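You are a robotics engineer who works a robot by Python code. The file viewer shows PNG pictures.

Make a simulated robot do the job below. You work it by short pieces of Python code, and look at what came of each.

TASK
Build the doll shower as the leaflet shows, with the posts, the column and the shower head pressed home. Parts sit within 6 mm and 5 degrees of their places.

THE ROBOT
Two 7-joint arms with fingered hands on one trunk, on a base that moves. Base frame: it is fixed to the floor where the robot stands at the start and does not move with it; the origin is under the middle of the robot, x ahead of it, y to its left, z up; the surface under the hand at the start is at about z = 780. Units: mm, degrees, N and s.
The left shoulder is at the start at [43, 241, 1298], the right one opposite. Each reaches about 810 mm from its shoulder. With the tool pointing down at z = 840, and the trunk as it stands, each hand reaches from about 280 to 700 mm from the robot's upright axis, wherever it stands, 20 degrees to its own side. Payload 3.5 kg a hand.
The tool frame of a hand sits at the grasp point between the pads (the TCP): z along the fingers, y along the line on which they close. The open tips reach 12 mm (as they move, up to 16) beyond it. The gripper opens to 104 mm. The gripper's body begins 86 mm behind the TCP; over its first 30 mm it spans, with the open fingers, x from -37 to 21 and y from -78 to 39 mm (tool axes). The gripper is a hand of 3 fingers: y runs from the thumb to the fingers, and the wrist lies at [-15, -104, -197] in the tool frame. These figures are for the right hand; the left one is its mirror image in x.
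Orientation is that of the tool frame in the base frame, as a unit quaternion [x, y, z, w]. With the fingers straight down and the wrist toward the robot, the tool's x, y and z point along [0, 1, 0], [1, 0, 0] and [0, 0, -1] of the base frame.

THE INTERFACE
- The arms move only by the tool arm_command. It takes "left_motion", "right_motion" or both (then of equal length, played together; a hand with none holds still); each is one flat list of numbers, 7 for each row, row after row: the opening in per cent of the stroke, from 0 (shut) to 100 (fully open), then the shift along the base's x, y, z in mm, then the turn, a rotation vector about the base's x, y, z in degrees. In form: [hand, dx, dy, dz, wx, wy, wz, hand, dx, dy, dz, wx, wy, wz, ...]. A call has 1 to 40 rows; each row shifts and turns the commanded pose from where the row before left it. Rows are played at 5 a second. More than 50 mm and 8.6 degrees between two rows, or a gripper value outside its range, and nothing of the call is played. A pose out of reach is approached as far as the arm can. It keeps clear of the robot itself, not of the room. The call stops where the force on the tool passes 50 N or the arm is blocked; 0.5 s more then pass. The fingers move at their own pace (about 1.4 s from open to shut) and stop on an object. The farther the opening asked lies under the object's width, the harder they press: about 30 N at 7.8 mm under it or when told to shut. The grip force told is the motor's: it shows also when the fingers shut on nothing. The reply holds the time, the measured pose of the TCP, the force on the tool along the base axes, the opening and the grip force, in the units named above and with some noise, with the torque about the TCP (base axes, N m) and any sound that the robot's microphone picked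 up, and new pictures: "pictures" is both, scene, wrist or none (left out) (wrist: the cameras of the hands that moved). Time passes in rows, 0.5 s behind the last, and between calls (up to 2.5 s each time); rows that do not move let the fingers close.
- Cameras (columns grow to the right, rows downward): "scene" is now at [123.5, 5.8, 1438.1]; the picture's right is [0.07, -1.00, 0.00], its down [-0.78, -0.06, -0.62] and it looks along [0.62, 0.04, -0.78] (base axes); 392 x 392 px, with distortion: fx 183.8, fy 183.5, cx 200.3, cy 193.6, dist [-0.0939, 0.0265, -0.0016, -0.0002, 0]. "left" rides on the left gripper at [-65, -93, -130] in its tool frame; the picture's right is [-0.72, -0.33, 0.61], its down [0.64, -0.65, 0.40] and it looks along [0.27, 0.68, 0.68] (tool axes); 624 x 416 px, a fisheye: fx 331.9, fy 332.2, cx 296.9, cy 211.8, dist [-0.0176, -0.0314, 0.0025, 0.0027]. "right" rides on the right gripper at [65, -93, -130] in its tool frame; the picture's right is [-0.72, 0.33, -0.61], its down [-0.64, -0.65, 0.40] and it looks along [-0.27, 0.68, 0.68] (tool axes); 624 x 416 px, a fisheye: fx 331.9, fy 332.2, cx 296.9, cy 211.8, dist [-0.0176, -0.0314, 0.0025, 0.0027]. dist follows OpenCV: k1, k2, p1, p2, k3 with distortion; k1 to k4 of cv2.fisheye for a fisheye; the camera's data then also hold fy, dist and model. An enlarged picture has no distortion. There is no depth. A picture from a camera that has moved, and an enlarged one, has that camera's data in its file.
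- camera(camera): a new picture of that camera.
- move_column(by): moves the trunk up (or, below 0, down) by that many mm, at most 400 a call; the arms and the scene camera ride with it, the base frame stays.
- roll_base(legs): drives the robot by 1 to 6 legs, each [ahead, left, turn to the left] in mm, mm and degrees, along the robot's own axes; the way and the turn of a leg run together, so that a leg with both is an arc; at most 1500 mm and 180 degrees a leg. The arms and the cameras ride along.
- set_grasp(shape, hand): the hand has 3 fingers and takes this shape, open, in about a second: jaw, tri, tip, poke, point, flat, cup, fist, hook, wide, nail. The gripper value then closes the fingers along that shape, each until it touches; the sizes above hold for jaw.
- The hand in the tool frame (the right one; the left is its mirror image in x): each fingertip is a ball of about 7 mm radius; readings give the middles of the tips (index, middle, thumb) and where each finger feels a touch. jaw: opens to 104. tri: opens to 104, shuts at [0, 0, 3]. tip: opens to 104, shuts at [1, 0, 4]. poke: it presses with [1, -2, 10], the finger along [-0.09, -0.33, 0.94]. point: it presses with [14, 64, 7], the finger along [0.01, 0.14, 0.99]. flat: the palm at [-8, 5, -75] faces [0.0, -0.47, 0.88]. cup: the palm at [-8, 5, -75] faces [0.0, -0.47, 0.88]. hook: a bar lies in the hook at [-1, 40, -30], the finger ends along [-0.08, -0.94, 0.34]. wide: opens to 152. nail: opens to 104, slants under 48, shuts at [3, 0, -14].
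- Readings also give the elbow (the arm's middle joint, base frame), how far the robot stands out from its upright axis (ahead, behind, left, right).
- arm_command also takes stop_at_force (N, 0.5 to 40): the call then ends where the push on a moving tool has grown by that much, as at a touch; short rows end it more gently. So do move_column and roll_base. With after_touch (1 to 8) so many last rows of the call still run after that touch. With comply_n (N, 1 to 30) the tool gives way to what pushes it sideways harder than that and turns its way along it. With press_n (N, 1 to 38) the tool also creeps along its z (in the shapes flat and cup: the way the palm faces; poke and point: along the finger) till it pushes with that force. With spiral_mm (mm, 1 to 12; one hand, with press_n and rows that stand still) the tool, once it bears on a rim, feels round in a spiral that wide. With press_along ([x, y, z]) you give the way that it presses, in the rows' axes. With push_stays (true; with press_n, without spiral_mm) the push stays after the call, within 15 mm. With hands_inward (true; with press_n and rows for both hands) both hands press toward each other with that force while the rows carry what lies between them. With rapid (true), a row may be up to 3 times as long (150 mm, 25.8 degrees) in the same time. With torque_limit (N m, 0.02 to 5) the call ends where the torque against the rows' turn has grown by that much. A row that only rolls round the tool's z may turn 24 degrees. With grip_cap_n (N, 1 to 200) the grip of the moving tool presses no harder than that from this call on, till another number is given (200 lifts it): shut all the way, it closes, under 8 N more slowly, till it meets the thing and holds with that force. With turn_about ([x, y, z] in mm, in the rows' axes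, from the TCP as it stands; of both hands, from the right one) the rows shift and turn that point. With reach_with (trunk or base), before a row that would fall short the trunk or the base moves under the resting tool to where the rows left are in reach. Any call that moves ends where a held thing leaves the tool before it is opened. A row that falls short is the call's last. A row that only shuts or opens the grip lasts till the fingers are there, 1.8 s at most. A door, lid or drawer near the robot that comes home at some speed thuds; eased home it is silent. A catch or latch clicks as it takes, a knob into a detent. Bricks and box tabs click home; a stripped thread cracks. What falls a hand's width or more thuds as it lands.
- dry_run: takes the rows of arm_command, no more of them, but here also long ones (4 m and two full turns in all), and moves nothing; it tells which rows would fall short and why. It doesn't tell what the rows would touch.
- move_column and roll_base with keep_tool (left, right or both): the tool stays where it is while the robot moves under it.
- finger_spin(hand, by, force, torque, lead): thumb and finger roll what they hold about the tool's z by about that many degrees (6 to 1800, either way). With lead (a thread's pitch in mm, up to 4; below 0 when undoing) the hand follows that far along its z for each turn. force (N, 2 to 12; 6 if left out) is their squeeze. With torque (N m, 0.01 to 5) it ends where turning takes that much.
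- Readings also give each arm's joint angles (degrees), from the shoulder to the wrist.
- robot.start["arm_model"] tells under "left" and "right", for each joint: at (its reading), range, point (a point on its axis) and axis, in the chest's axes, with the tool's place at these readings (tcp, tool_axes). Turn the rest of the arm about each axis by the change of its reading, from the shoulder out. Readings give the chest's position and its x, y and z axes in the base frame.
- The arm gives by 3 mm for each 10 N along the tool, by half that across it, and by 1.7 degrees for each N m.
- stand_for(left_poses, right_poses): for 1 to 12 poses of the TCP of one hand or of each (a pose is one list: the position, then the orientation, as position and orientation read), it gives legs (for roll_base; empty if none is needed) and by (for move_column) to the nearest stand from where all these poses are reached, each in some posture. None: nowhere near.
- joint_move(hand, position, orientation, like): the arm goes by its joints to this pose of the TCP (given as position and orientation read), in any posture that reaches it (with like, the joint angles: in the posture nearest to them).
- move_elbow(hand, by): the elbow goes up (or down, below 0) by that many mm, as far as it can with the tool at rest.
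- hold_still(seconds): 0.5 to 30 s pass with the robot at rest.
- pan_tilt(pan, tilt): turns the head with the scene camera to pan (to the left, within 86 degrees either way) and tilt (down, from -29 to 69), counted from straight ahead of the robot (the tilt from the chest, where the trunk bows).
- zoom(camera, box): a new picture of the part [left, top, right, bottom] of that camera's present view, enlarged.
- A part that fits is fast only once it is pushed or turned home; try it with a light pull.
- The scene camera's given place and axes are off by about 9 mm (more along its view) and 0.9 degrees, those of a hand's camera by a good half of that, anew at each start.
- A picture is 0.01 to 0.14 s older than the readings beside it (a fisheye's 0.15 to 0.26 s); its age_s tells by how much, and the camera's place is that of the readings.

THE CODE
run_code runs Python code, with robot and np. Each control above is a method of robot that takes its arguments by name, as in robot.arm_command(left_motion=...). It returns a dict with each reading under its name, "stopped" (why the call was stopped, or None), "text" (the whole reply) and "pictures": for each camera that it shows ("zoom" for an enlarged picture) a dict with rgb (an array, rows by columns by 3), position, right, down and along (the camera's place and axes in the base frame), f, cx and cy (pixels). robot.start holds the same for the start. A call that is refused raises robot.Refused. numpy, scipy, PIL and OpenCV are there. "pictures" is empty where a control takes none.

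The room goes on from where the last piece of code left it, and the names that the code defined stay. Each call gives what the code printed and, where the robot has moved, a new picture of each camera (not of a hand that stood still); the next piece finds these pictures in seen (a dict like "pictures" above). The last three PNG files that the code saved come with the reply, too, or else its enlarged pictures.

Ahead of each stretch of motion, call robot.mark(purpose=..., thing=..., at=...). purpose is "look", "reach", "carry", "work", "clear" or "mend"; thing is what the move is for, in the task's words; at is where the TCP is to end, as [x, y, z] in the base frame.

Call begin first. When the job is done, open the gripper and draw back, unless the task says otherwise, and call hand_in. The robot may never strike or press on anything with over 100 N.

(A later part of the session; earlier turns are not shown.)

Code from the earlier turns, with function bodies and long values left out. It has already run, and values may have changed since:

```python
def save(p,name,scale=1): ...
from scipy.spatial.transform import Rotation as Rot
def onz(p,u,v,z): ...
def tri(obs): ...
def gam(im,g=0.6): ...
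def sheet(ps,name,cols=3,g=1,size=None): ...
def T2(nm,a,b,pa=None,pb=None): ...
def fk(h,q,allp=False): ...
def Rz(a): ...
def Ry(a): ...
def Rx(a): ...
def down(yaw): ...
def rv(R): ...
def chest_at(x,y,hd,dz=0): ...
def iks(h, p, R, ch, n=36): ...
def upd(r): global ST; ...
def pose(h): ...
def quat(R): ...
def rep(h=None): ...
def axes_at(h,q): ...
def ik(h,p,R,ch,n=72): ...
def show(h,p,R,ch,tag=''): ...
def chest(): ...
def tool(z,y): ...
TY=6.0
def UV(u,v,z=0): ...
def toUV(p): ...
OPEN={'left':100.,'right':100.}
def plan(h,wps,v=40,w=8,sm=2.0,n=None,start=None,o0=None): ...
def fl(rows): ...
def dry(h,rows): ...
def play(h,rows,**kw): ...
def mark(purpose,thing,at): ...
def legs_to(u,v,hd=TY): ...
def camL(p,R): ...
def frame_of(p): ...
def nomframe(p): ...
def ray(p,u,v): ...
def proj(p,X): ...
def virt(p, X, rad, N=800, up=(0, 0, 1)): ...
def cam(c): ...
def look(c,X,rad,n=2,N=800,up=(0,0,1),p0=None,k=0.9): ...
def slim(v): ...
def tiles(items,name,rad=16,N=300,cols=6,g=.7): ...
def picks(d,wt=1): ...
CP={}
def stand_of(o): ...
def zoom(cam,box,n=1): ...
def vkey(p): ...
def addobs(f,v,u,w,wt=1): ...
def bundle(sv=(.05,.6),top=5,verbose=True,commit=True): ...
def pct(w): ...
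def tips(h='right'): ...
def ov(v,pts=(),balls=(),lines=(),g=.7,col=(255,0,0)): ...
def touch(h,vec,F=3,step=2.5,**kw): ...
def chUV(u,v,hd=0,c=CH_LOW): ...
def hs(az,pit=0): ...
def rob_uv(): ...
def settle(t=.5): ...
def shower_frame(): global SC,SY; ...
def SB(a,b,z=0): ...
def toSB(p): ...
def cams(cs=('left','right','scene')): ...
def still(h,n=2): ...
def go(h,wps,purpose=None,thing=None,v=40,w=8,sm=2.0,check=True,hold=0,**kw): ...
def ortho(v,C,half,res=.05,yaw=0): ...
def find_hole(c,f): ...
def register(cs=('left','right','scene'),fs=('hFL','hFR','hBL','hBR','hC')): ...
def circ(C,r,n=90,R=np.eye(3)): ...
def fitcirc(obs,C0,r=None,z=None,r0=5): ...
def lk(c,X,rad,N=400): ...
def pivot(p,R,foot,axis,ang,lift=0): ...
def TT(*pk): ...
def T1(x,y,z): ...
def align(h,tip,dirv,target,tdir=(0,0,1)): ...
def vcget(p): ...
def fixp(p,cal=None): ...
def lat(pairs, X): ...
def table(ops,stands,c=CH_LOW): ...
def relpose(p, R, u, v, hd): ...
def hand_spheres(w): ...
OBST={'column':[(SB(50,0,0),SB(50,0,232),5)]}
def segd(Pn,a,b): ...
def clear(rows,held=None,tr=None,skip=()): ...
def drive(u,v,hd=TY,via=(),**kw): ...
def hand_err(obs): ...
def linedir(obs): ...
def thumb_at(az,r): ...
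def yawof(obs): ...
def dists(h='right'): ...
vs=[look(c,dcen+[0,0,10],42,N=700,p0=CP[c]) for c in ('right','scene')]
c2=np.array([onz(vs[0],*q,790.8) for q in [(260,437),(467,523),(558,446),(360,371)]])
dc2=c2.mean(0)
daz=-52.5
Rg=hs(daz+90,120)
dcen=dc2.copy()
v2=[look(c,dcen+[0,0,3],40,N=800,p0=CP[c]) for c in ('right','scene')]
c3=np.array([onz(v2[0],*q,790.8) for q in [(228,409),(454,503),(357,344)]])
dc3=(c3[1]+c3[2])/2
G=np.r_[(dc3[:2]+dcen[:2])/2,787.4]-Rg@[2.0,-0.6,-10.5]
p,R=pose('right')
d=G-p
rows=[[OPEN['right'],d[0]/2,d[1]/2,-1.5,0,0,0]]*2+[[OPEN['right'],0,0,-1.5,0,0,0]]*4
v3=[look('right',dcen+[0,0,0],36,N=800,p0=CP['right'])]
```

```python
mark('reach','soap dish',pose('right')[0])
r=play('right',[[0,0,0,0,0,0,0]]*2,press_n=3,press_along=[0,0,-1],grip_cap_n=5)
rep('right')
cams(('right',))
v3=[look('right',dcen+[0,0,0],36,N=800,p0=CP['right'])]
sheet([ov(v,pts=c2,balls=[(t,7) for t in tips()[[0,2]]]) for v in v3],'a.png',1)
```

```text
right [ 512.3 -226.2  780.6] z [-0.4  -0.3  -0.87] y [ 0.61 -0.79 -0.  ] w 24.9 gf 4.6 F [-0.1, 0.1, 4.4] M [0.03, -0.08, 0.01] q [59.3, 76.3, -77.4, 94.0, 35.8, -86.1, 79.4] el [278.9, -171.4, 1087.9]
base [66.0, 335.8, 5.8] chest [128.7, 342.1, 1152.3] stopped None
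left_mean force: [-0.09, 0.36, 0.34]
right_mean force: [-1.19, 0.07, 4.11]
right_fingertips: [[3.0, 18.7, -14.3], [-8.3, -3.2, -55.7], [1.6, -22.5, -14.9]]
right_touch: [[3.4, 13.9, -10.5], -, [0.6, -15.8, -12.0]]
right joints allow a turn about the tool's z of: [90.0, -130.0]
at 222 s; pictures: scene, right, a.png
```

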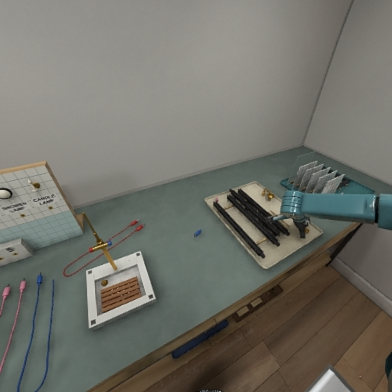

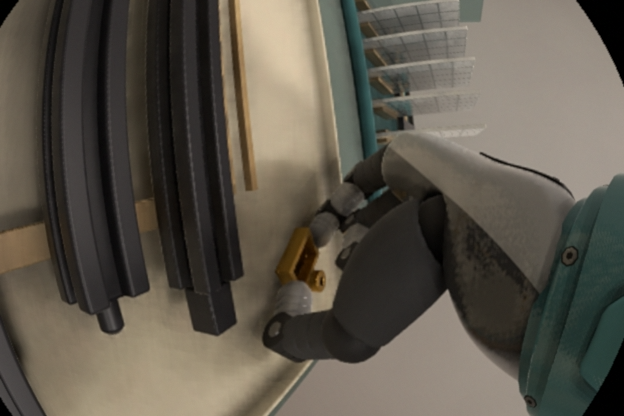

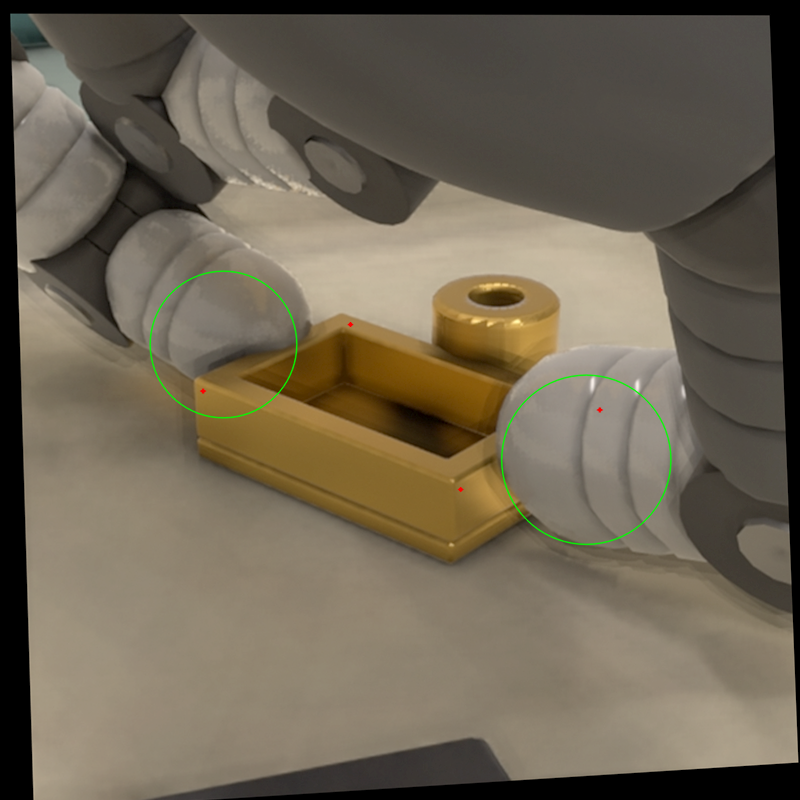

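```python
p,R=pose('right');pG,RG_=p.copy(),R.copy()
mark('carry','soap dish',p+[0,0,18])
r=play('right',[[0,0,0,4,0,0,0],[0,0,0,7,0,0,0],[0,0,0,7,0,0,0]]+[[0,0,0,0,0,0,0]]*3)
rep('right')
cams(('right','scene'))
p,R=pose('right')
v3=[look(c,dcen+p-pG,36,N=800,p0=CP[c]) for c in ('right','scene')]
sheet([ov(v,pts=c2+p-pG) for v in v3],'a.png',2)
```

```text
right [ 511.4 -226.1  798.1] z [-0.4  -0.3  -0.86] y [ 0.61 -0.79 -0.  ] w 25.3 gf 2.8 F [-0.3, -0.3, 0.2] M [-0.01, -0.02, 0.0] q [60.4, 77.9, -76.2, 96.2, 36.7, -87.9, 77.9] el [274.4, -173.7, 1096.0]
base [66.0, 335.8, 5.8] chest [128.9, 341.9, 1152.3] stopped None
left_mean force: [-0.19, -0.45, 0.0]
right_mean force: [-0.03, 0.3, 0.17]
right_fingertips: [[1.3, 18.7, -12.7], [-9.6, -3.8, -53.8], [1.6, -22.5, -14.9]]
right_touch: [[1.3, 13.7, -13.4], -, [1.6, -15.9, -11.7]]
right joints allow a turn about the tool's z of: [90.0, -130.0]
at 224 s; pictures: scene, right, a.png
```

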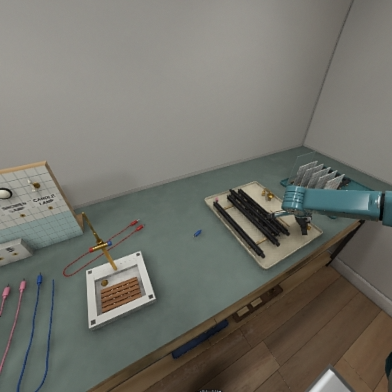

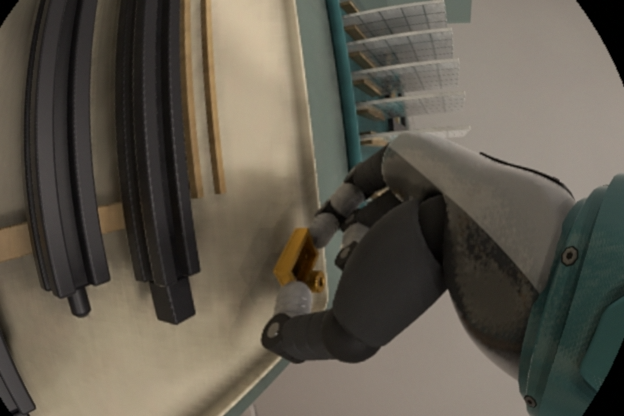

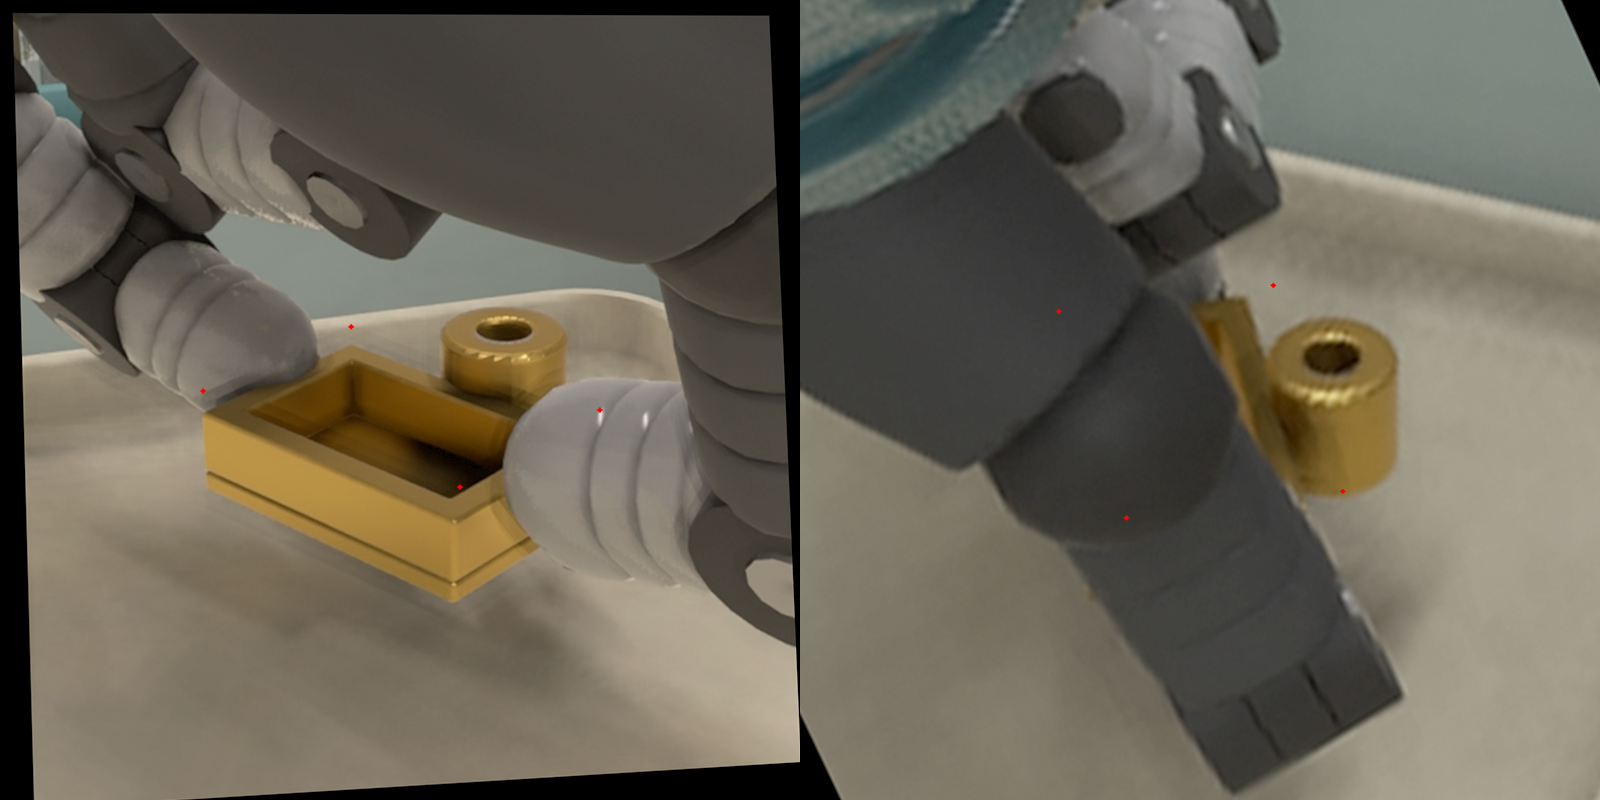

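```python
settle(2.0)
cams(('right',))
v4=[v3[0],look('right',dcen+p-pG,36,N=800,p0=CP['right'])]
sheet([ov(v,pts=c2+p-pG) for v in v4],'a.png',2)
rep('right')
print(OBST)
```

```text
right [ 511.5 -226.1  798. ] z [-0.4  -0.3  -0.86] y [ 0.61 -0.79 -0.  ] w 25.3 gf 3.1 F [0.5, 0.1, -0.6] M [0.03, -0.02, -0.01] q [60.4, 77.9, -76.2, 96.1, 36.7, -87.9, 77.9] el [274.4, -173.7, 1096.0]
base [66.0, 335.8, 5.8] chest [128.9, 341.9, 1152.3] stopped None
left_mean force: [0.06, 0.06, -0.19]
right_mean force: [0.01, -0.1, 0.0]
right_fingertips: [[1.3, 18.7, -12.7], [-9.6, -3.8, -53.8], [1.6, -22.5, -14.9]]
right_touch: [[2.2, 13.7, -13.3], -, [1.6, -16.2, -11.7]]
{'column': [(array([604.1 , 433.86, 803.45]), array([ 603.84,  436.85, 1035.45]), 5), (array([590.71, 460.8 , 930.45]), array([595.23, 409.  , 930.45]), 6)], 'rack': [(array([ 610.88, -397.32,  901.  ]), array([ 624.99, -531.58,  901.  ]), 3), (array([ 644.69, -393.77,  901.  ]), array([ 658.8 , -528.03,  901.  ]), 3), (array([ 678.51, -390.21,  901.  ]), array([ 692.62, -524.47,  901.  ]), 3), (array([ 712.32, -386.66,  901.  ]), array([ 726.43, -520.92,  901.  ]), 3), (array([ 746.13, -383.11,  901.  ]), array([ 760.24, -517.37,  901.  ]), 3), (array([ 774.97, -380.08,  940.  ]), array([ 789.09, -514.34,  940.  ]), 3), (array([ 543.25, -404.43,  820.  ]), array([ 557.36, -538.69,  820.  ]), 3), (array([ 577.06, -400.88,  820.  ]), array([ 591.18, -535.14,  820.  ]), 3)]}
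at 226 s; pictures: scene, a.png
```

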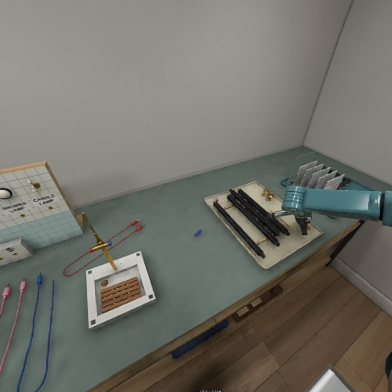

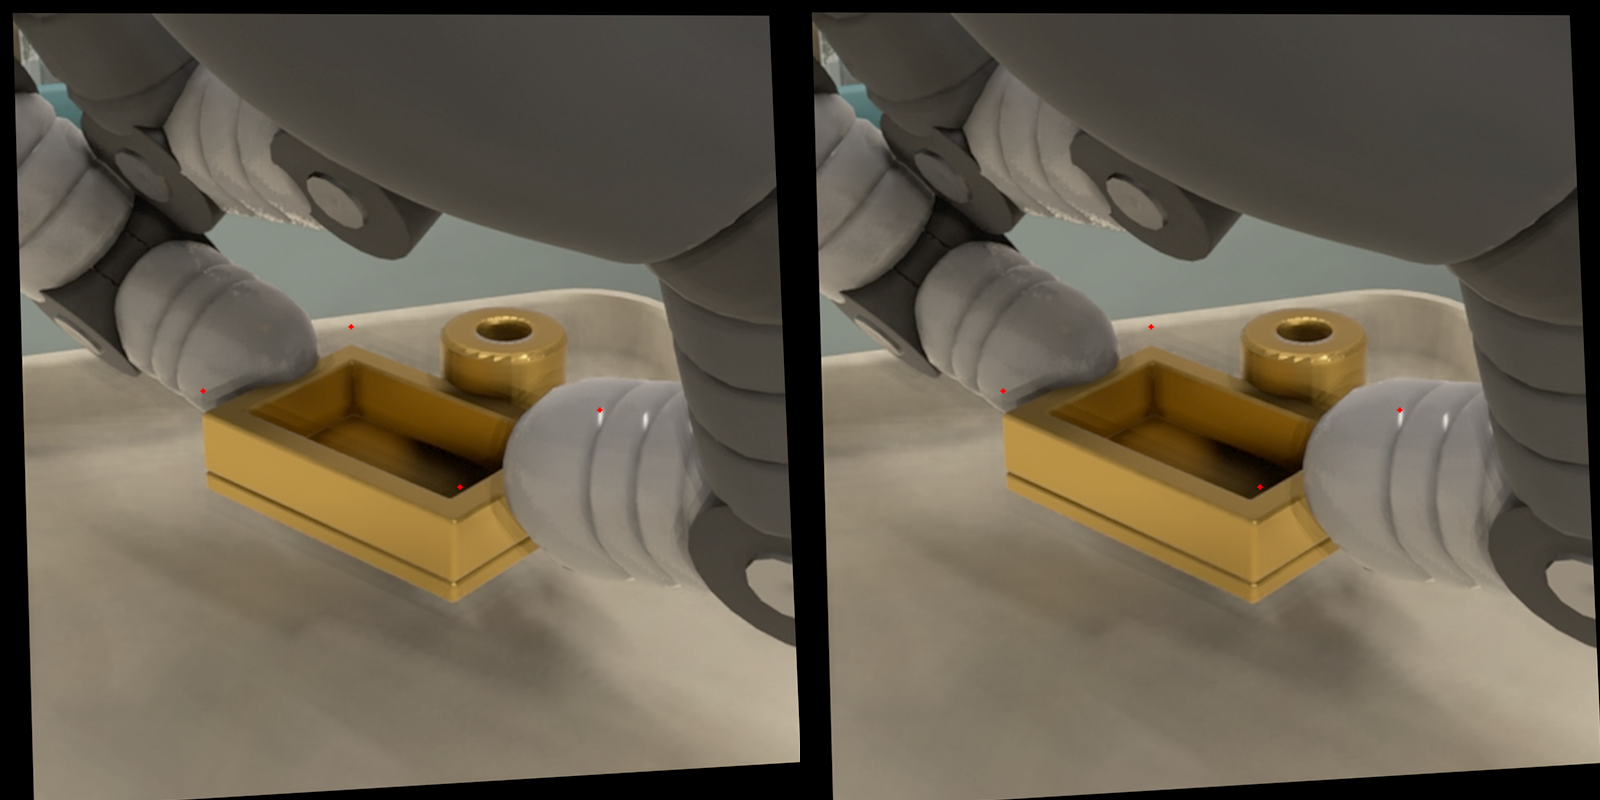

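```python
from scipy.optimize import least_squares
def fitpose(obs,model,X0,R0_,wr=0.02):
    # obs: (view,u,v,model index)
    def res(x):
        R=Rot.from_rotvec(np.radians(x[3:])).as_matrix()@R0_;o=[]
        for v,u,w,i in obs: o+=list(proj(v,X0+x[:3]+R@model[i])[0]-[u,w])
        return np.r_[o,wr*x[3:]]
    s=least_squares(res,np.zeros(6));return X0+s.x[:3],Rot.from_rotvec(np.radians(s.x[3:])).as_matrix()@R0_,s.fun
# dish frame: x toward the collar, y left, z up, origin hole bottom
DM=np.array([[-14.5-9.85,14.8,7.8],[-14.5-9.85,-14.8,7.8],[-14.5+9.85,14.8,7.8],[-14.5-9.85,-14.8,0],[-14.5-9.85,14.8,0],[0,0,11.5]])
v=v4[1];p,R=pose('right')
X,Rd,f=fitpose([(v,204,414,0),(v,455,517,1),(v,351,347,2),(v,454,602,3),(v,208,486,4),(v,504,330,5)],DM,dcen+[-11,-9,8],Rz(daz-90))
print(X,Rd,np.round(f,1));hT=R.T@(X-p);RdT=R.T@Rd;print(hT,RdT)
print(tri([(v,504,330),(v3[1],532,357)]),X+Rd@DM[5])
Rp=Rz(SY)@hs(180,120)
top=SB(51,4.5,232.4)
Ph=top+[0,0,14]-Rp@hT;print(Ph,toUV(Ph))
Rm=lambda a:hs(a,120)
wps=[(p+[0,0,55],R,0,25),(UV(620,-60,900),Rm(65)),(UV(630,130,975),Rm(120)),(UV(615,290,1055),Rm(170)),(Ph+[0,0,8],Rp,0,30),(Ph,Rp,0,8)]
rows=plan('right',wps,v=40,w=7);print(len(rows),dists(),clear(rows))
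print(robot.dry_run(right_motion=fl(rows))['text'])
```

```text
[ 505.36 -226.11  800.24] [[-0.81  0.59  0.02]
 [-0.59 -0.81  0.01]
 [ 0.02 -0.    1.  ]] [-1.2 -1.5 -0.3  0.4  1.9 -3.5  1.  -1.5  0.1  3.  -1.4  3.  -0.   0.  -0. ]
[-5.34 -3.74  0.52] [[-0.87 -0.02 -0.49]
 [-0.02  1.    0.  ]
 [ 0.48  0.01 -0.87]]
(array([ 505.7 , -226.4 ,  812.42]), [0.5813739191539926, 0.581373919154021]) [ 505.57 -226.01  811.74]
[ 599.52  441.73 1047.63] [ 642.41  376.64 1047.63]
30 [429. 422. 413. 403. 394. 389. 387. 388. 392. 390. 380. 366. 355. 345. 337. 331. 328. 325. 323. 322. 324. 329. 336. 345. 359. 378. 401. 418. 424. 423.] {'column': (-4.0, 29), 'rack': (144.6, 0), 'z>810': (-18.8, 0)}
every row is in reach
right fingertips at the last pose, as now bent (base frame): [[590.0, 460.0, 1058.0], [580.0, 438.0, 1099.0], [592.0, 420.0, 1059.0]]
at 226 s; pictures: scene
```

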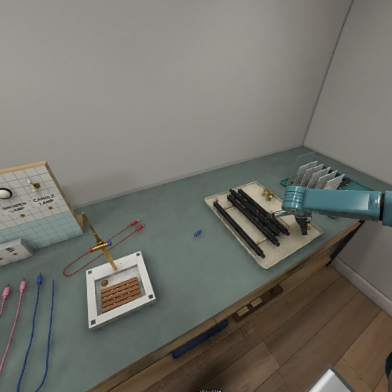

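```python
Rp=Rz(SY)@RdT.T
Ph=top+[0,0,13]-Rp@hT
wps=[(p+[0,0,55],R,0,25),(UV(620,-60,900),Rm(65)),(UV(635,130,975),Rm(120)),(UV(620,290,1055),Rm(170)),(Ph+[0,0,8],Rp,0,30),(Ph,Rp,0,8)]
go('right',wps,'carry','soap dish',v=40,w=7,hold=2)
rep('right')
mark('look','column top',pose('right')[0])
upd(robot.pan_tilt(pan=8,tilt=26))
cams()
v5=[look(c,top+[0,0,8],30,N=600,p0=CP[c]) for c in ('right','scene','left')]
p,R=pose('right');hb=p+R@hT
sheet([ov(v,pts=[top,hb,hb+R@RdT@DM[5]]) for v in v5],'a.png',3)
```

```text
right [ 600.6  443.1 1047.6] z [ 0.49  0.06 -0.87] y [-0.11  0.99  0.  ] w 23.8 gf 3.2 F [0.3, -0.2, -0.2] M [0.0, -0.01, -0.01] q [94.5, 17.3, -67.9, 97.2, 70.9, -67.6, -21.7] el [474.4, 73.5, 1127.3]
base [66.0, 335.8, 5.8] chest [130.0, 342.5, 1149.7] stopped None
left_mean force: [0.29, 0.29, -0.18]
right_mean force: [0.15, 0.03, -0.01]
right_fingertips: [[1.3, 18.7, -12.7], [-9.6, -3.8, -53.8], [0.6, -21.7, -14.0]]
right_touch: [[1.3, 14.1, -11.0], -, [0.8, -16.2, -10.0]]
right joints allow a turn about the tool's z of: [100.0, -130.0]
at 234 s; pictures: scene, right, a.png
```

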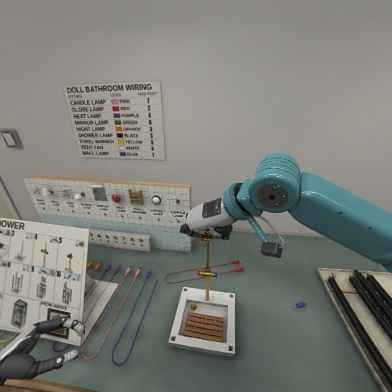

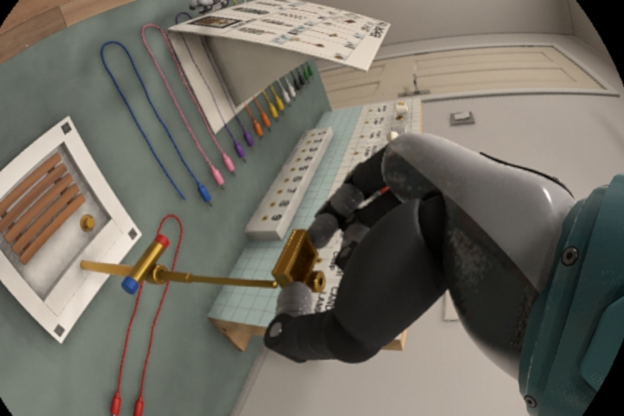

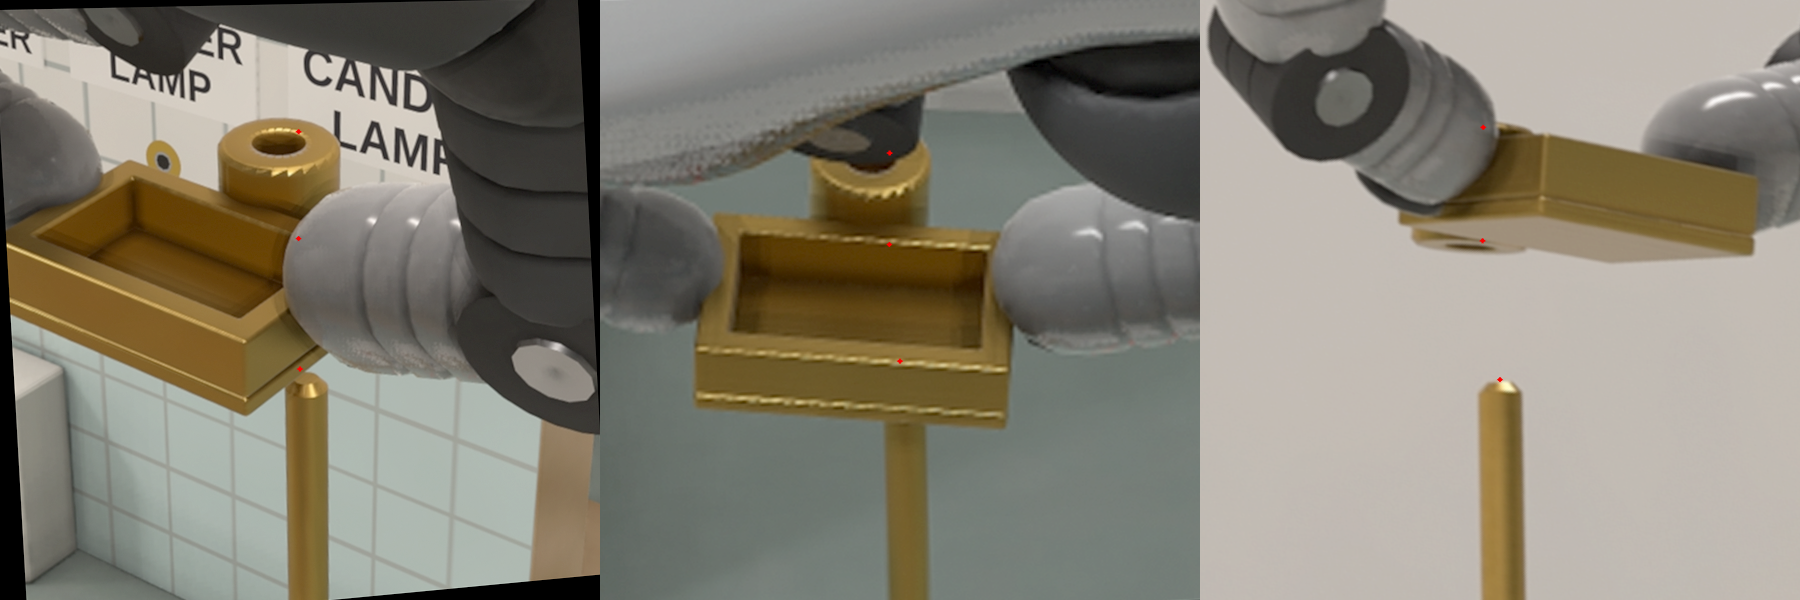

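```python
DM=np.vstack([DM[:6],[[-24.35,-14.8,7.8],[0,0,0]]])
def offs(v,q,X): return np.array(q)-proj(v,X)[0]
oR=offs(v5[0],(306,378),top);oL=offs(v5[2],(300,384),top);oS=offs(v5[1],(303.5,366),top)
obs=[(v5[0],*(np.array(q)-oR),i) for q,i in [((246,342),1),((247,414),3),((132,162),2),((279,143),5)]]
obs+=[(v5[1],*(np.array(q)-oS),i) for q,i in [((97,347),0),((408,368),1),((96,404),4),((405,427),3),((115,214),2)]]
obs+=[(v5[2],*(np.array(q)-oL),i) for q,i in [((345,136),0),((341,215),4),((556,177),1),((553,254),3),((268,245),7)]]
X,Rd,f=fitpose(obs,DM,hb,Rz(SY));print(X-top,Rot.from_matrix(Rz(-SY)@Rd).as_euler('xyz',degrees=True),np.round(f))
print(lat([(v5[0],279,306),(v5[1],270,303.5),(v5[2],268,300)],top))
for v in v5: print(v['right'])
```

```text
[ 0.23  3.64 13.55] [ 2.38 -2.37  1.73] [ 3. -8.  3. -4.  2. -8.  2.  1. -1.  6.  2.  7. -0.  9.  1.  8.  1.  3. -3. -5. -4. -2. -2. -2. -3. -0.  2.  2.  0. -0.  0.]
[-0.21 -3.71  0.  ]
[ 0.68 -0.73  0.01]
[ 0.18 -0.98 -0.01]
[-0.61 -0.79 -0.  ]
at 234 s; pictures: none, as the robot has not moved
```

```python
p,R=pose('right');hT=R.T@(X-p);RdT=R.T@Rd
Rp=Rz(SY)@Rx(0.3)@Ry(-0.5)@RdT.T
Ph=top+[0,0,3]-Rp@hT
go('right',[(Ph+[0,0,3],Rp,0,8),(Ph,Rp,0,4)],'carry','soap dish',hold=2,sm=1)
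rep('right')
cams()
v5=[look(c,top+[0,0,4],24,N=600,p0=CP[c]) for c in ('right','scene','left')]
p,R=pose('right');hb=p+R@hT
sheet([ov(v,pts=[top,hb,hb+R@RdT@DM[5]]) for v in v5],'a.png',3)
```

```text
right [ 600.3  439.3 1036.5] z [ 0.46  0.01 -0.89] y [-0.08  1.   -0.03] w 23.8 gf 3.6 F [0.0, 0.6, 0.9] M [0.01, 0.02, -0.01] q [94.7, 16.5, -68.9, 96.0, 70.9, -69.6, -20.3] el [474.4, 74.6, 1128.9]
base [66.0, 335.8, 5.8] chest [130.0, 342.6, 1149.7] stopped None
left_mean force: [0.24, -0.09, 0.11]
right_mean force: [-0.25, -0.08, -0.13]
right_fingertips: [[1.3, 18.7, -12.7], [-9.5, -2.8, -53.0], [0.6, -21.7, -14.0]]
right_touch: [[0.9, 13.5, -10.3], -, [0.2, -16.0, -9.6]]
right joints allow a turn about the tool's z of: [100.0, -110.0]
at 235 s; pictures: scene, right, a.png
```

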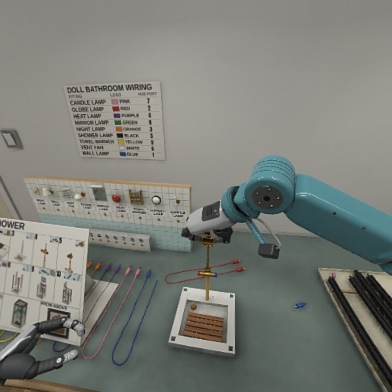

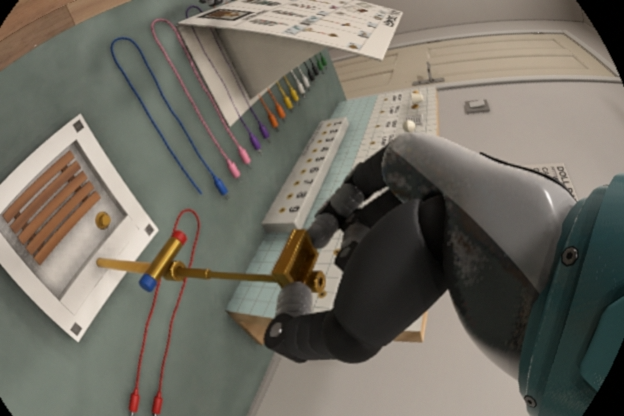

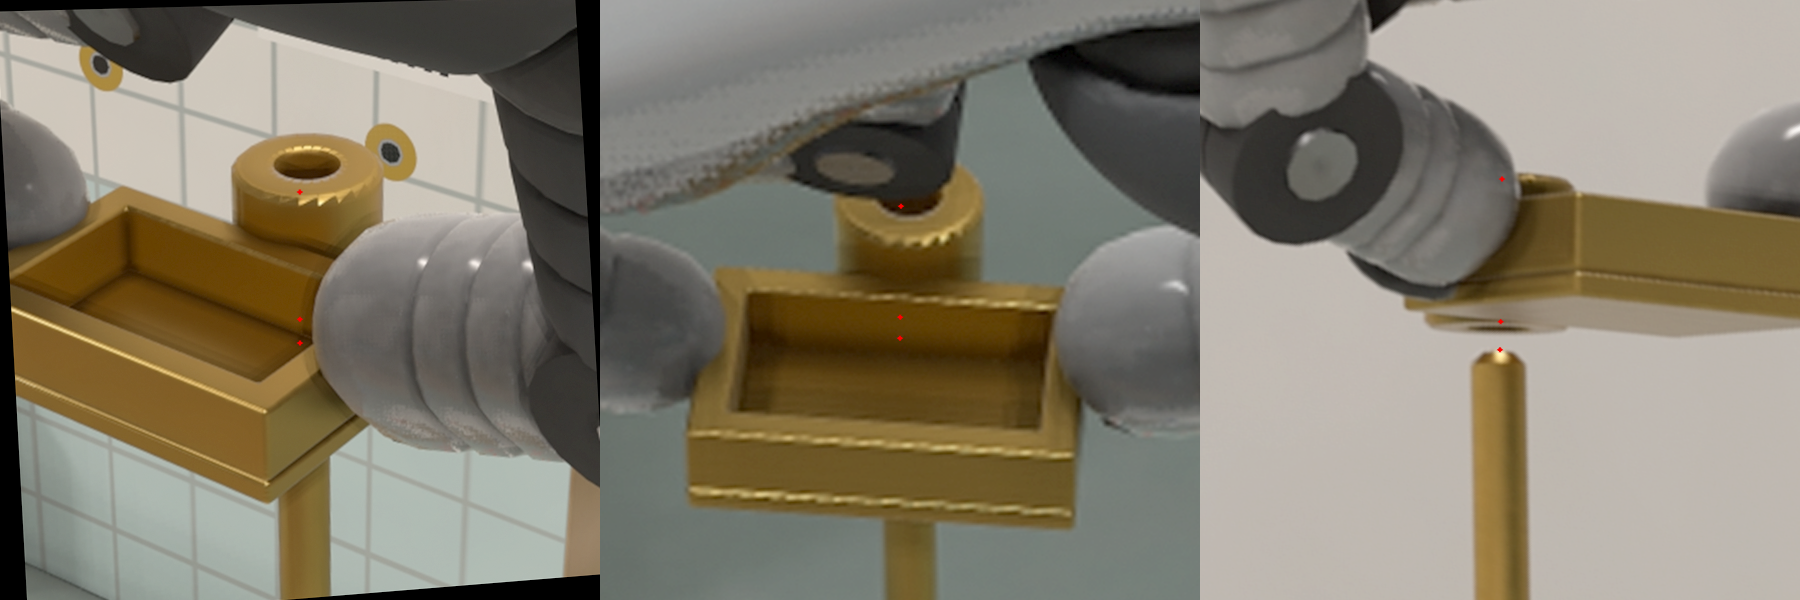

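```python
p,R=pose('right')
mark('carry','soap dish',p+[0,-1.3,-69])
r=touch('right',[0,-0.3,-17],F=2,step=2.5)
settle(.5)
rep('right')
cams()
v5=[look(c,top+[0,0,-4],30,N=600,p0=CP[c]) for c in ('right','scene','left')]
p,R=pose('right');hb=p+R@hT
sheet([ov(v,pts=[top,hb,hb+R@RdT@DM[5]]) for v in v5],'a.png',3)
```

```text
right [ 599.1  439.  1019.5] z [ 0.46  0.01 -0.89] y [-0.08  1.   -0.03] w 23.8 gf 2.6 F [-0.1, 0.8, 0.2] M [0.0, -0.03, 0.04] q [93.3, 17.2, -71.0, 96.8, 69.5, -67.2, -19.7] el [472.9, 74.8, 1123.6]
base [66.0, 335.8, 5.8] chest [128.6, 341.9, 1152.6] stopped None
left_mean force: [-0.12, -0.04, -0.18]
right_mean force: [-0.24, -0.09, -0.33]
right_fingertips: [[1.3, 18.7, -12.7], [-9.5, -2.8, -53.0], [0.6, -21.7, -14.0]]
right_touch: [[0.8, 14.1, -10.7], -, [1.2, -15.9, -9.8]]
at 237 s; pictures: scene, right, a.png
```

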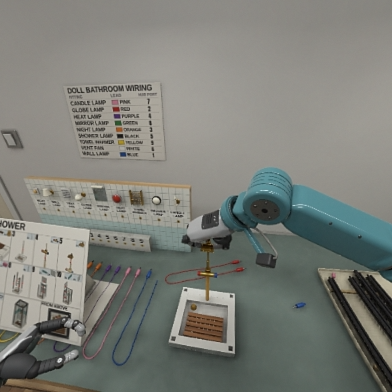

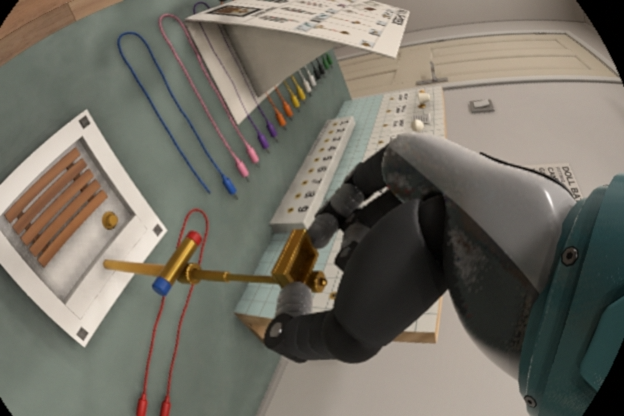

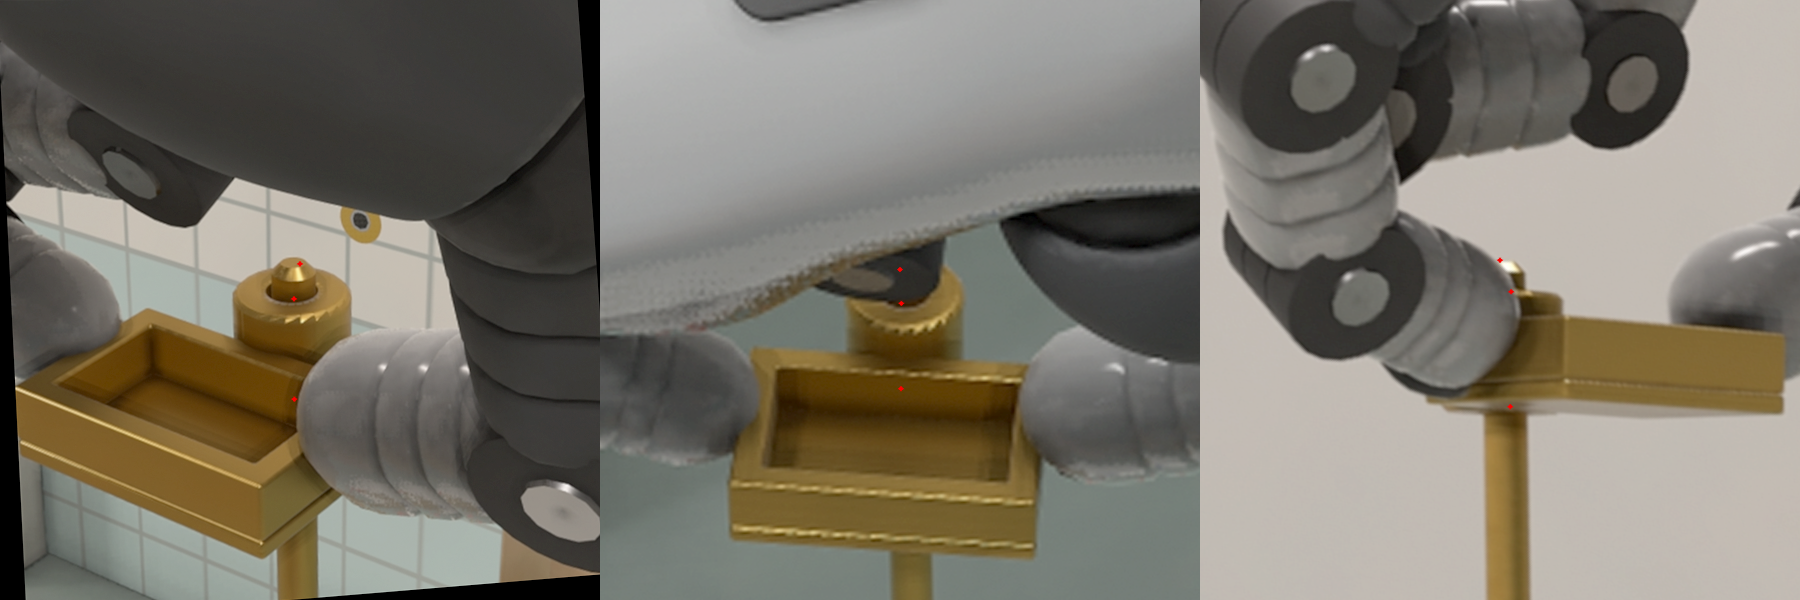

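```python
r=touch('right',[0.2,-2.6,-51.5],F=2,step=4)
settle(.5)
rep('right')
cams()
st=SB(50,1,166)
v5=[look(c,st+[-6,0,2],32,N=600,p0=CP[c]) for c in ('right','scene','left')]
p,R=pose('right');hb=p+R@hT;print(toSB(hb))
sheet([ov(v,pts=[st,hb]) for v in v5],'a.png',3)
```

```text
right [599.  436.6 968.1] z [ 0.46  0.01 -0.89] y [-0.08  1.   -0.03] w 23.6 gf 3.3 F [-0.2, -0.1, 1.2] M [-0.02, -0.02, -0.01] q [87.7, 18.5, -73.8, 98.3, 64.2, -63.2, -19.5] el [471.6, 66.3, 1095.5]
base [66.0, 335.8, 5.8] chest [128.5, 341.9, 1152.6] stopped None
left_mean force: [0.15, -0.35, 0.06]
right_mean force: [-0.22, 0.05, 0.86]
right_fingertips: [[1.3, 18.7, -12.7], [-9.5, -2.8, -53.0], [2.1, -21.5, -13.9]]
right_touch: [[1.0, 13.5, -10.5], -, [0.5, -15.8, -7.2]]
[ 49.42   1.9  166.25]
at 241 s; pictures: scene, right, a.png
```

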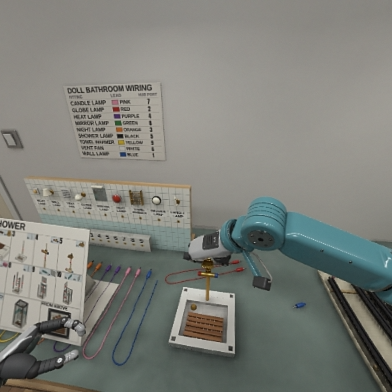

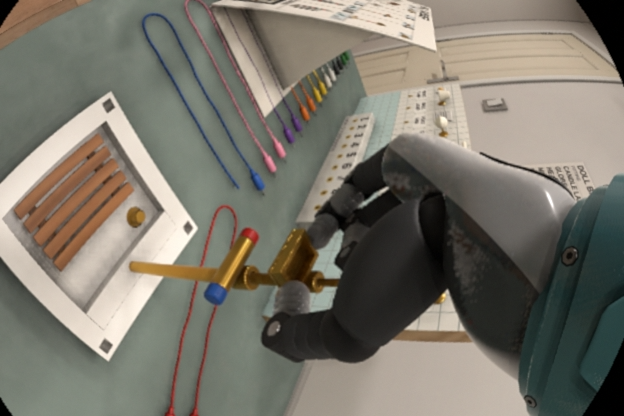

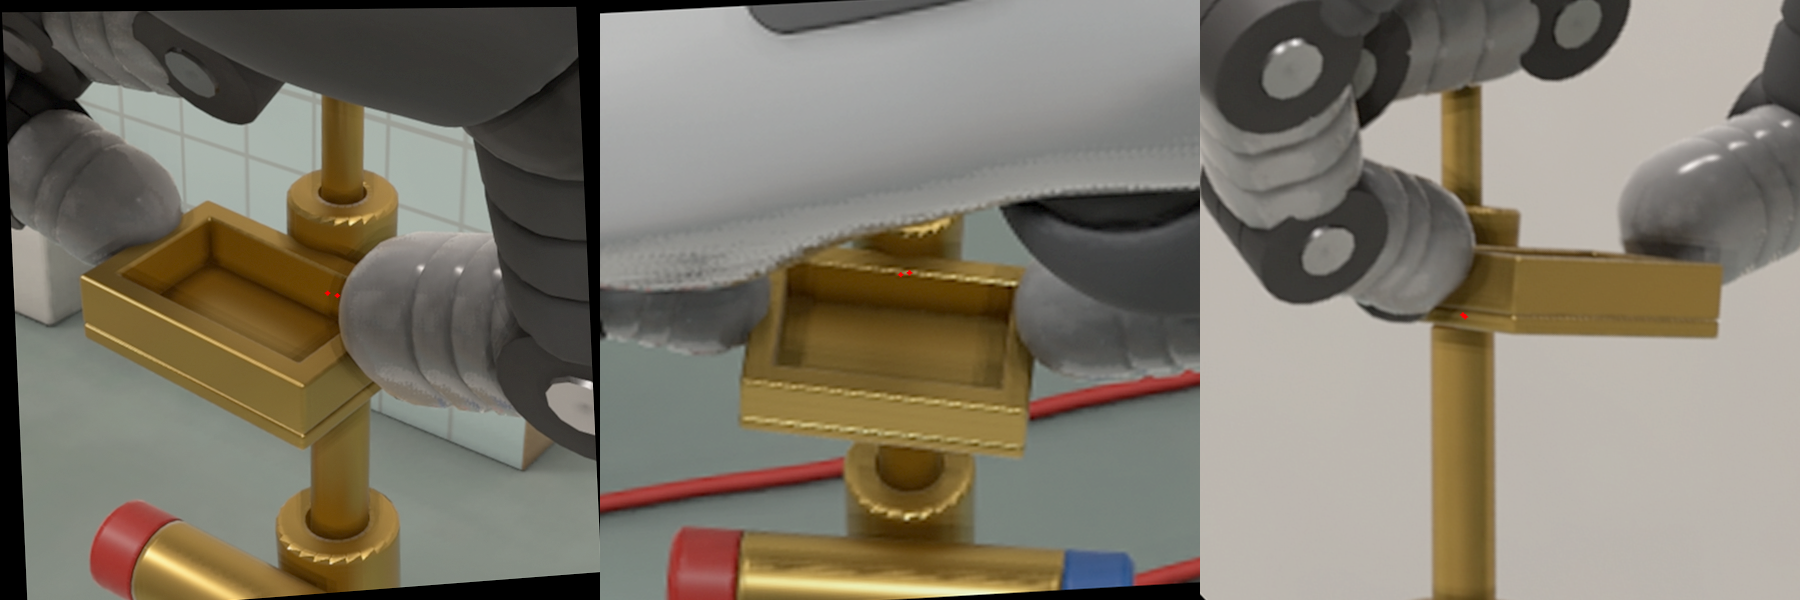

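```python
zt=SC[2]+166+7.8
def yw(v,a,b,z):
    A,B=toSB(onz(v,*a,z)),toSB(onz(v,*b,z));d=B-A;return A,B,np.degrees(np.arctan2(d[1],d[0]))
print(yw(v5[1],(142,381),(427,409),zt));print(yw(v5[0],(82,276),(303,386),zt));print(yw(v5[0],(82,276),(208,203),zt))
obs=[(v5[0],*np.array(q),i) for q,i in [((303,386),1),((303,446),3),((208,203),2),((82,276),0),((86,335),4),((343,192),5)]]
X,Rd,f=fitpose(obs,DM,hb,Rz(SY));print(toSB(X),Rot.from_matrix(Rz(-SY)@Rd).as_euler('xyz',degrees=True),np.round(f))
obs=[(v5[2],*np.array(q),i) for q,i in [((316,259),0),((316,333),4),((520,264),1),((518,337),3)]]+[(v5[1],*np.array(q),i) for q,i in [((142,381),0),((427,409),1),((141,424),4),((424,457),3)]]
X,Rd,f=fitpose(obs,DM,hb,Rz(SY));print(toSB(X),Rot.from_matrix(Rz(-SY)@Rd).as_euler('xyz',degrees=True),np.round(f))
```

```text
(array([ 25.63,  16.27, 173.8 ]), array([ 24.25, -13.29, 173.8 ]), np.float64(-92.68849908908497))
(array([ 26.26,  15.82, 173.8 ]), array([ 24.07, -14.51, 173.8 ]), np.float64(-94.11901184889481))
(array([ 26.26,  15.82, 173.8 ]), array([ 46.65,  16.46, 173.8 ]), np.float64(1.787232795574437))
[ 51.39   1.56 166.38] [ 1.84 -3.31 -1.58] [-0. -3.  1.  2.  2. -4. -1. -1.  1.  2. -2.  3.  0. -0. -0.]
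[ 50.55   1.37 165.63] [ 2.48 -1.81 -0.89] [-0. -3. -4.  0.  0. -1. -2. -1.  1. -0.  1.  1.  1.  5. -0.  1.  0. -0. -0.]
at 241 s; pictures: none, as the robot has not moved
```

```python
p,R=pose('right')
mark('clear','soap dish',p+Rz(SY)@[-45,-130,25])
play('right',[[pct(42),0,0,0,0,0,0]])
Rn=down(TY+85)
wps=[(p+Rz(SY)@[-30,0,8],R,pct(44),14),(p+Rz(SY)@[-55,-30,18],R,pct(46),30),(UV(600,140,960),down(TY+88),pct(46))]
go('right',wps,'clear','soap dish',v=40,hold=1)
rep('right')
cams()
v5=[look(c,SB(42,0,150),48,N=600,p0=CP[c]) for c in ('right','scene','left')]
sheet(v5,'a.png',3,g=.7)
ops={'head v':(np.array([735,-297,812.]),down(80)),'head t15':(np.array([735,-297,812.]),hs(170,105)),'head t25':(np.array([735,-297,812.]),hs(170,115)),'put v':(np.array([646,373,1040.]),down(90)),'put t15':(np.array([646,373,1040.]),hs(180,105)),'put t25':(np.array([646,373,1040.]),hs(180,115))}
table(ops,[(100,330,0),(120,130,0),(130,60,0),(130,-20,0),(110,-50,20),(140,-60,0)])
```

```text
right [583.1 201.1 960.9] z [-0.  0. -1.] y [-0.07  1.    0.  ] w 44.0 gf 0.0 F [-0.9, -0.4, 0.2] M [-0.01, 0.02, -0.02] q [81.4, 49.2, -61.8, 95.4, 105.6, -78.5, -45.6] el [404.9, -84.5, 1093.5]
base [66.0, 335.8, 5.8] chest [128.7, 341.9, 1152.1] stopped None
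right_fingertips: [[1.1, 30.0, -14.0], [-9.1, -2.9, -46.8], [0.9, -30.6, -13.7]]
right joints allow a turn about the tool's z of: [200.0, -130.0]
             (100, 330, 0)   (120, 130, 0)   (130, 60, 0)    (130, -20, 0)   (110, -50, 20)  (140, -60, 0)  
head v             none            none      581/19/ -92/ -99 555/45/ -70/ -81 506/49/ -66/ -72 537/50/ -65/ -72 
head t15           none      573/31/ -69/-111 533/53/ -62/ -91 506/60/ -54/ -76 458/56/ -46/ -72 488/64/ -50/ -67 
head t25           none      545/51/ -61/-107 505/60/ -55/ -90 478/63/ -41/ -75 430/48/ -25/ -75 459/57/ -34/ -64 
put v        518/34/ -67/ -38       none            none            none            none            none      
put t15      470/41/ -56/ -29 562/ 1/ -56/ -32       none            none            none            none      
put t25      439/44/ -52/ -21 537/ 5/ -52/ -20       none            none            none            none
at 245 s; pictures: scene, right, a.png
```

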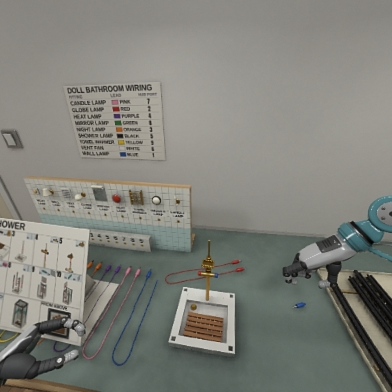

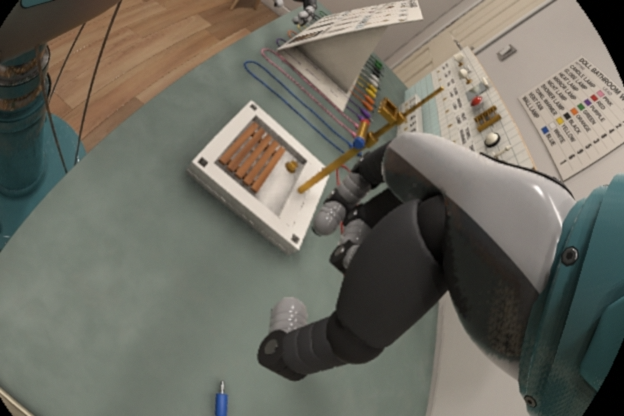

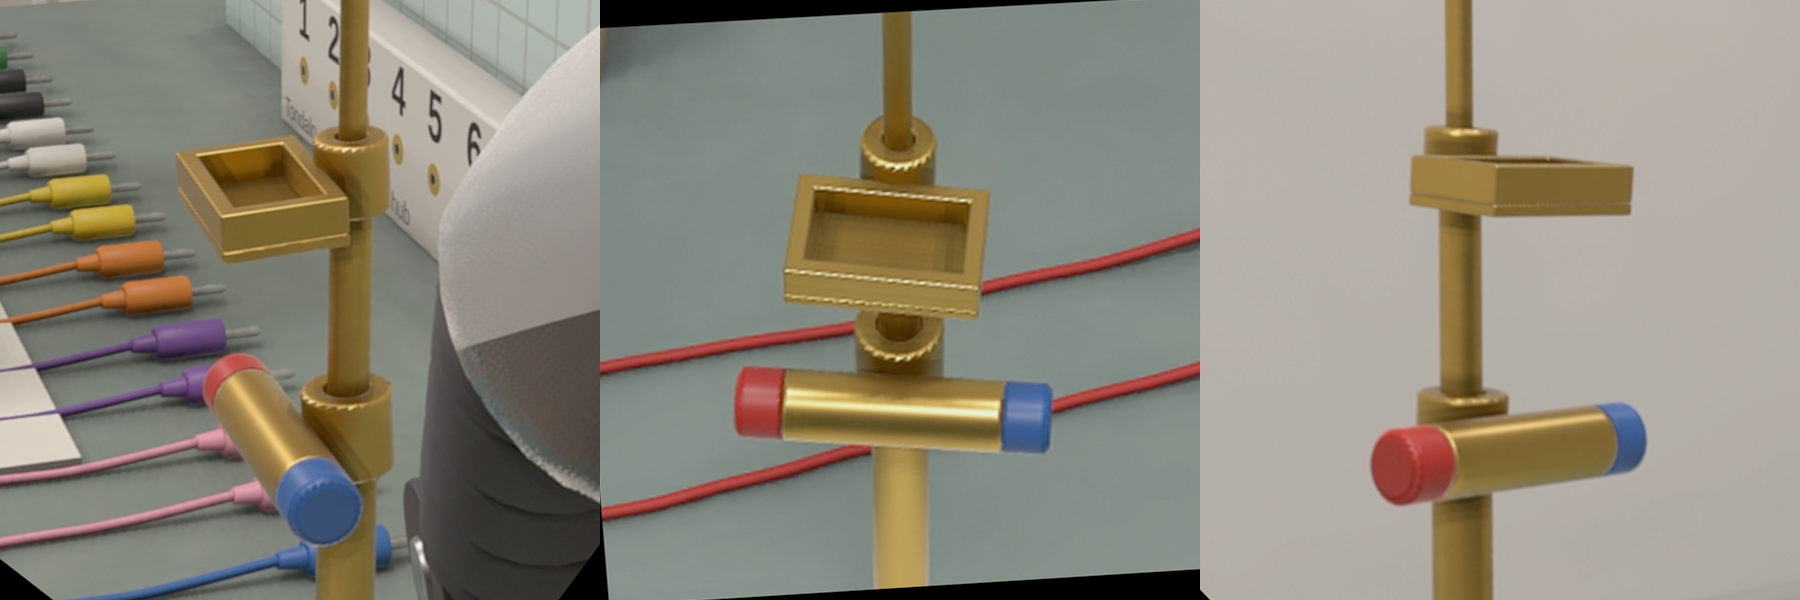

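```python
print('dish',yawof([(v5[0],(178,153),(223,219)),(v5[1],(185,269),(380,286)),(v5[2],(297,166),(432,166))]))
print('dish side',linedir([(v5[0],(223,219),(348,206)),(v5[1],(380,286),(390,191))])[0]@Rz(SY))
print('mixer',yawof([(v5[0],(228,377),(325,515)),(v5[1],(135,401),(452,418)),(v5[2],(198,467),(430,437))]))
for nm,o in {'col lo':[(v5[0],345,560),(v5[1],301,500),(v5[2],262,560)],'col hi':[(v5[0],354,60),(v5[1],297,60),(v5[2],259,60)]}.items(): print(nm,lat([(v,300,a) for v,a,b in o],SB(42,0,150))@Rz(SY))
print(toUV(pose('right')[0]))
```

```text
dish (np.float64(-1.3373713402096077), np.float64(1.2213708585217693))
dish side [ 1.   -0.01  0.  ]
mixer (np.float64(0.4293728990260869), np.float64(-0.012163039120800394))
col lo [7.74 0.65 0.  ]
col hi [8.88 0.91 0.  ]
[600.93 139.05 960.9 ]
at 245 s; pictures: none, as the robot has not moved
```

```python
print(toUV(pose('left')[0]),[toUV(t) for t in tips('left')])
mark('reach','shower head',UV(630,-208,961))
drive(130,-20)
upd(robot.set_grasp(shape='jaw',hand='right'));OPEN['right']=100
upd(robot.pan_tilt(pan=-25,tilt=36))
cams(('right','scene'))
hc=UV(715,-295,812)
v6=[look(c,hc,55,N=800,p0=CP[c]) for c in ('right','scene')]
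sheet(v6,'a.png',2,g=.7)
rep('right')
```

```text
[449.04 626.39 890.4 ] [array([471.21, 629.51, 894.57]), array([469.24, 634.49, 878.4 ]), array([427.54, 615.01, 889.51])]
drive -> [130.14 -17.9 ] 6.1 None
right [ 649.5 -135.5  959.2] z [-0.01 -0.   -1.  ] y [-0.08  1.    0.  ] w 98.4 gf 0.0 F [0.2, -0.4, 0.2] M [0.03, -0.01, 0.01] q [81.5, 49.2, -61.9, 95.5, 105.4, -78.4, -45.4] el [472.5, -426.0, 1091.6]
base [132.2, -2.5, 6.4] chest [194.7, 2.3, 1151.2] stopped None
right_fingertips: [[5.5, 58.1, 3.3], [-10.8, 59.1, 4.9], [-0.6, -60.8, 0.9]]
at 250 s; pictures: scene, right, left, a.png
```

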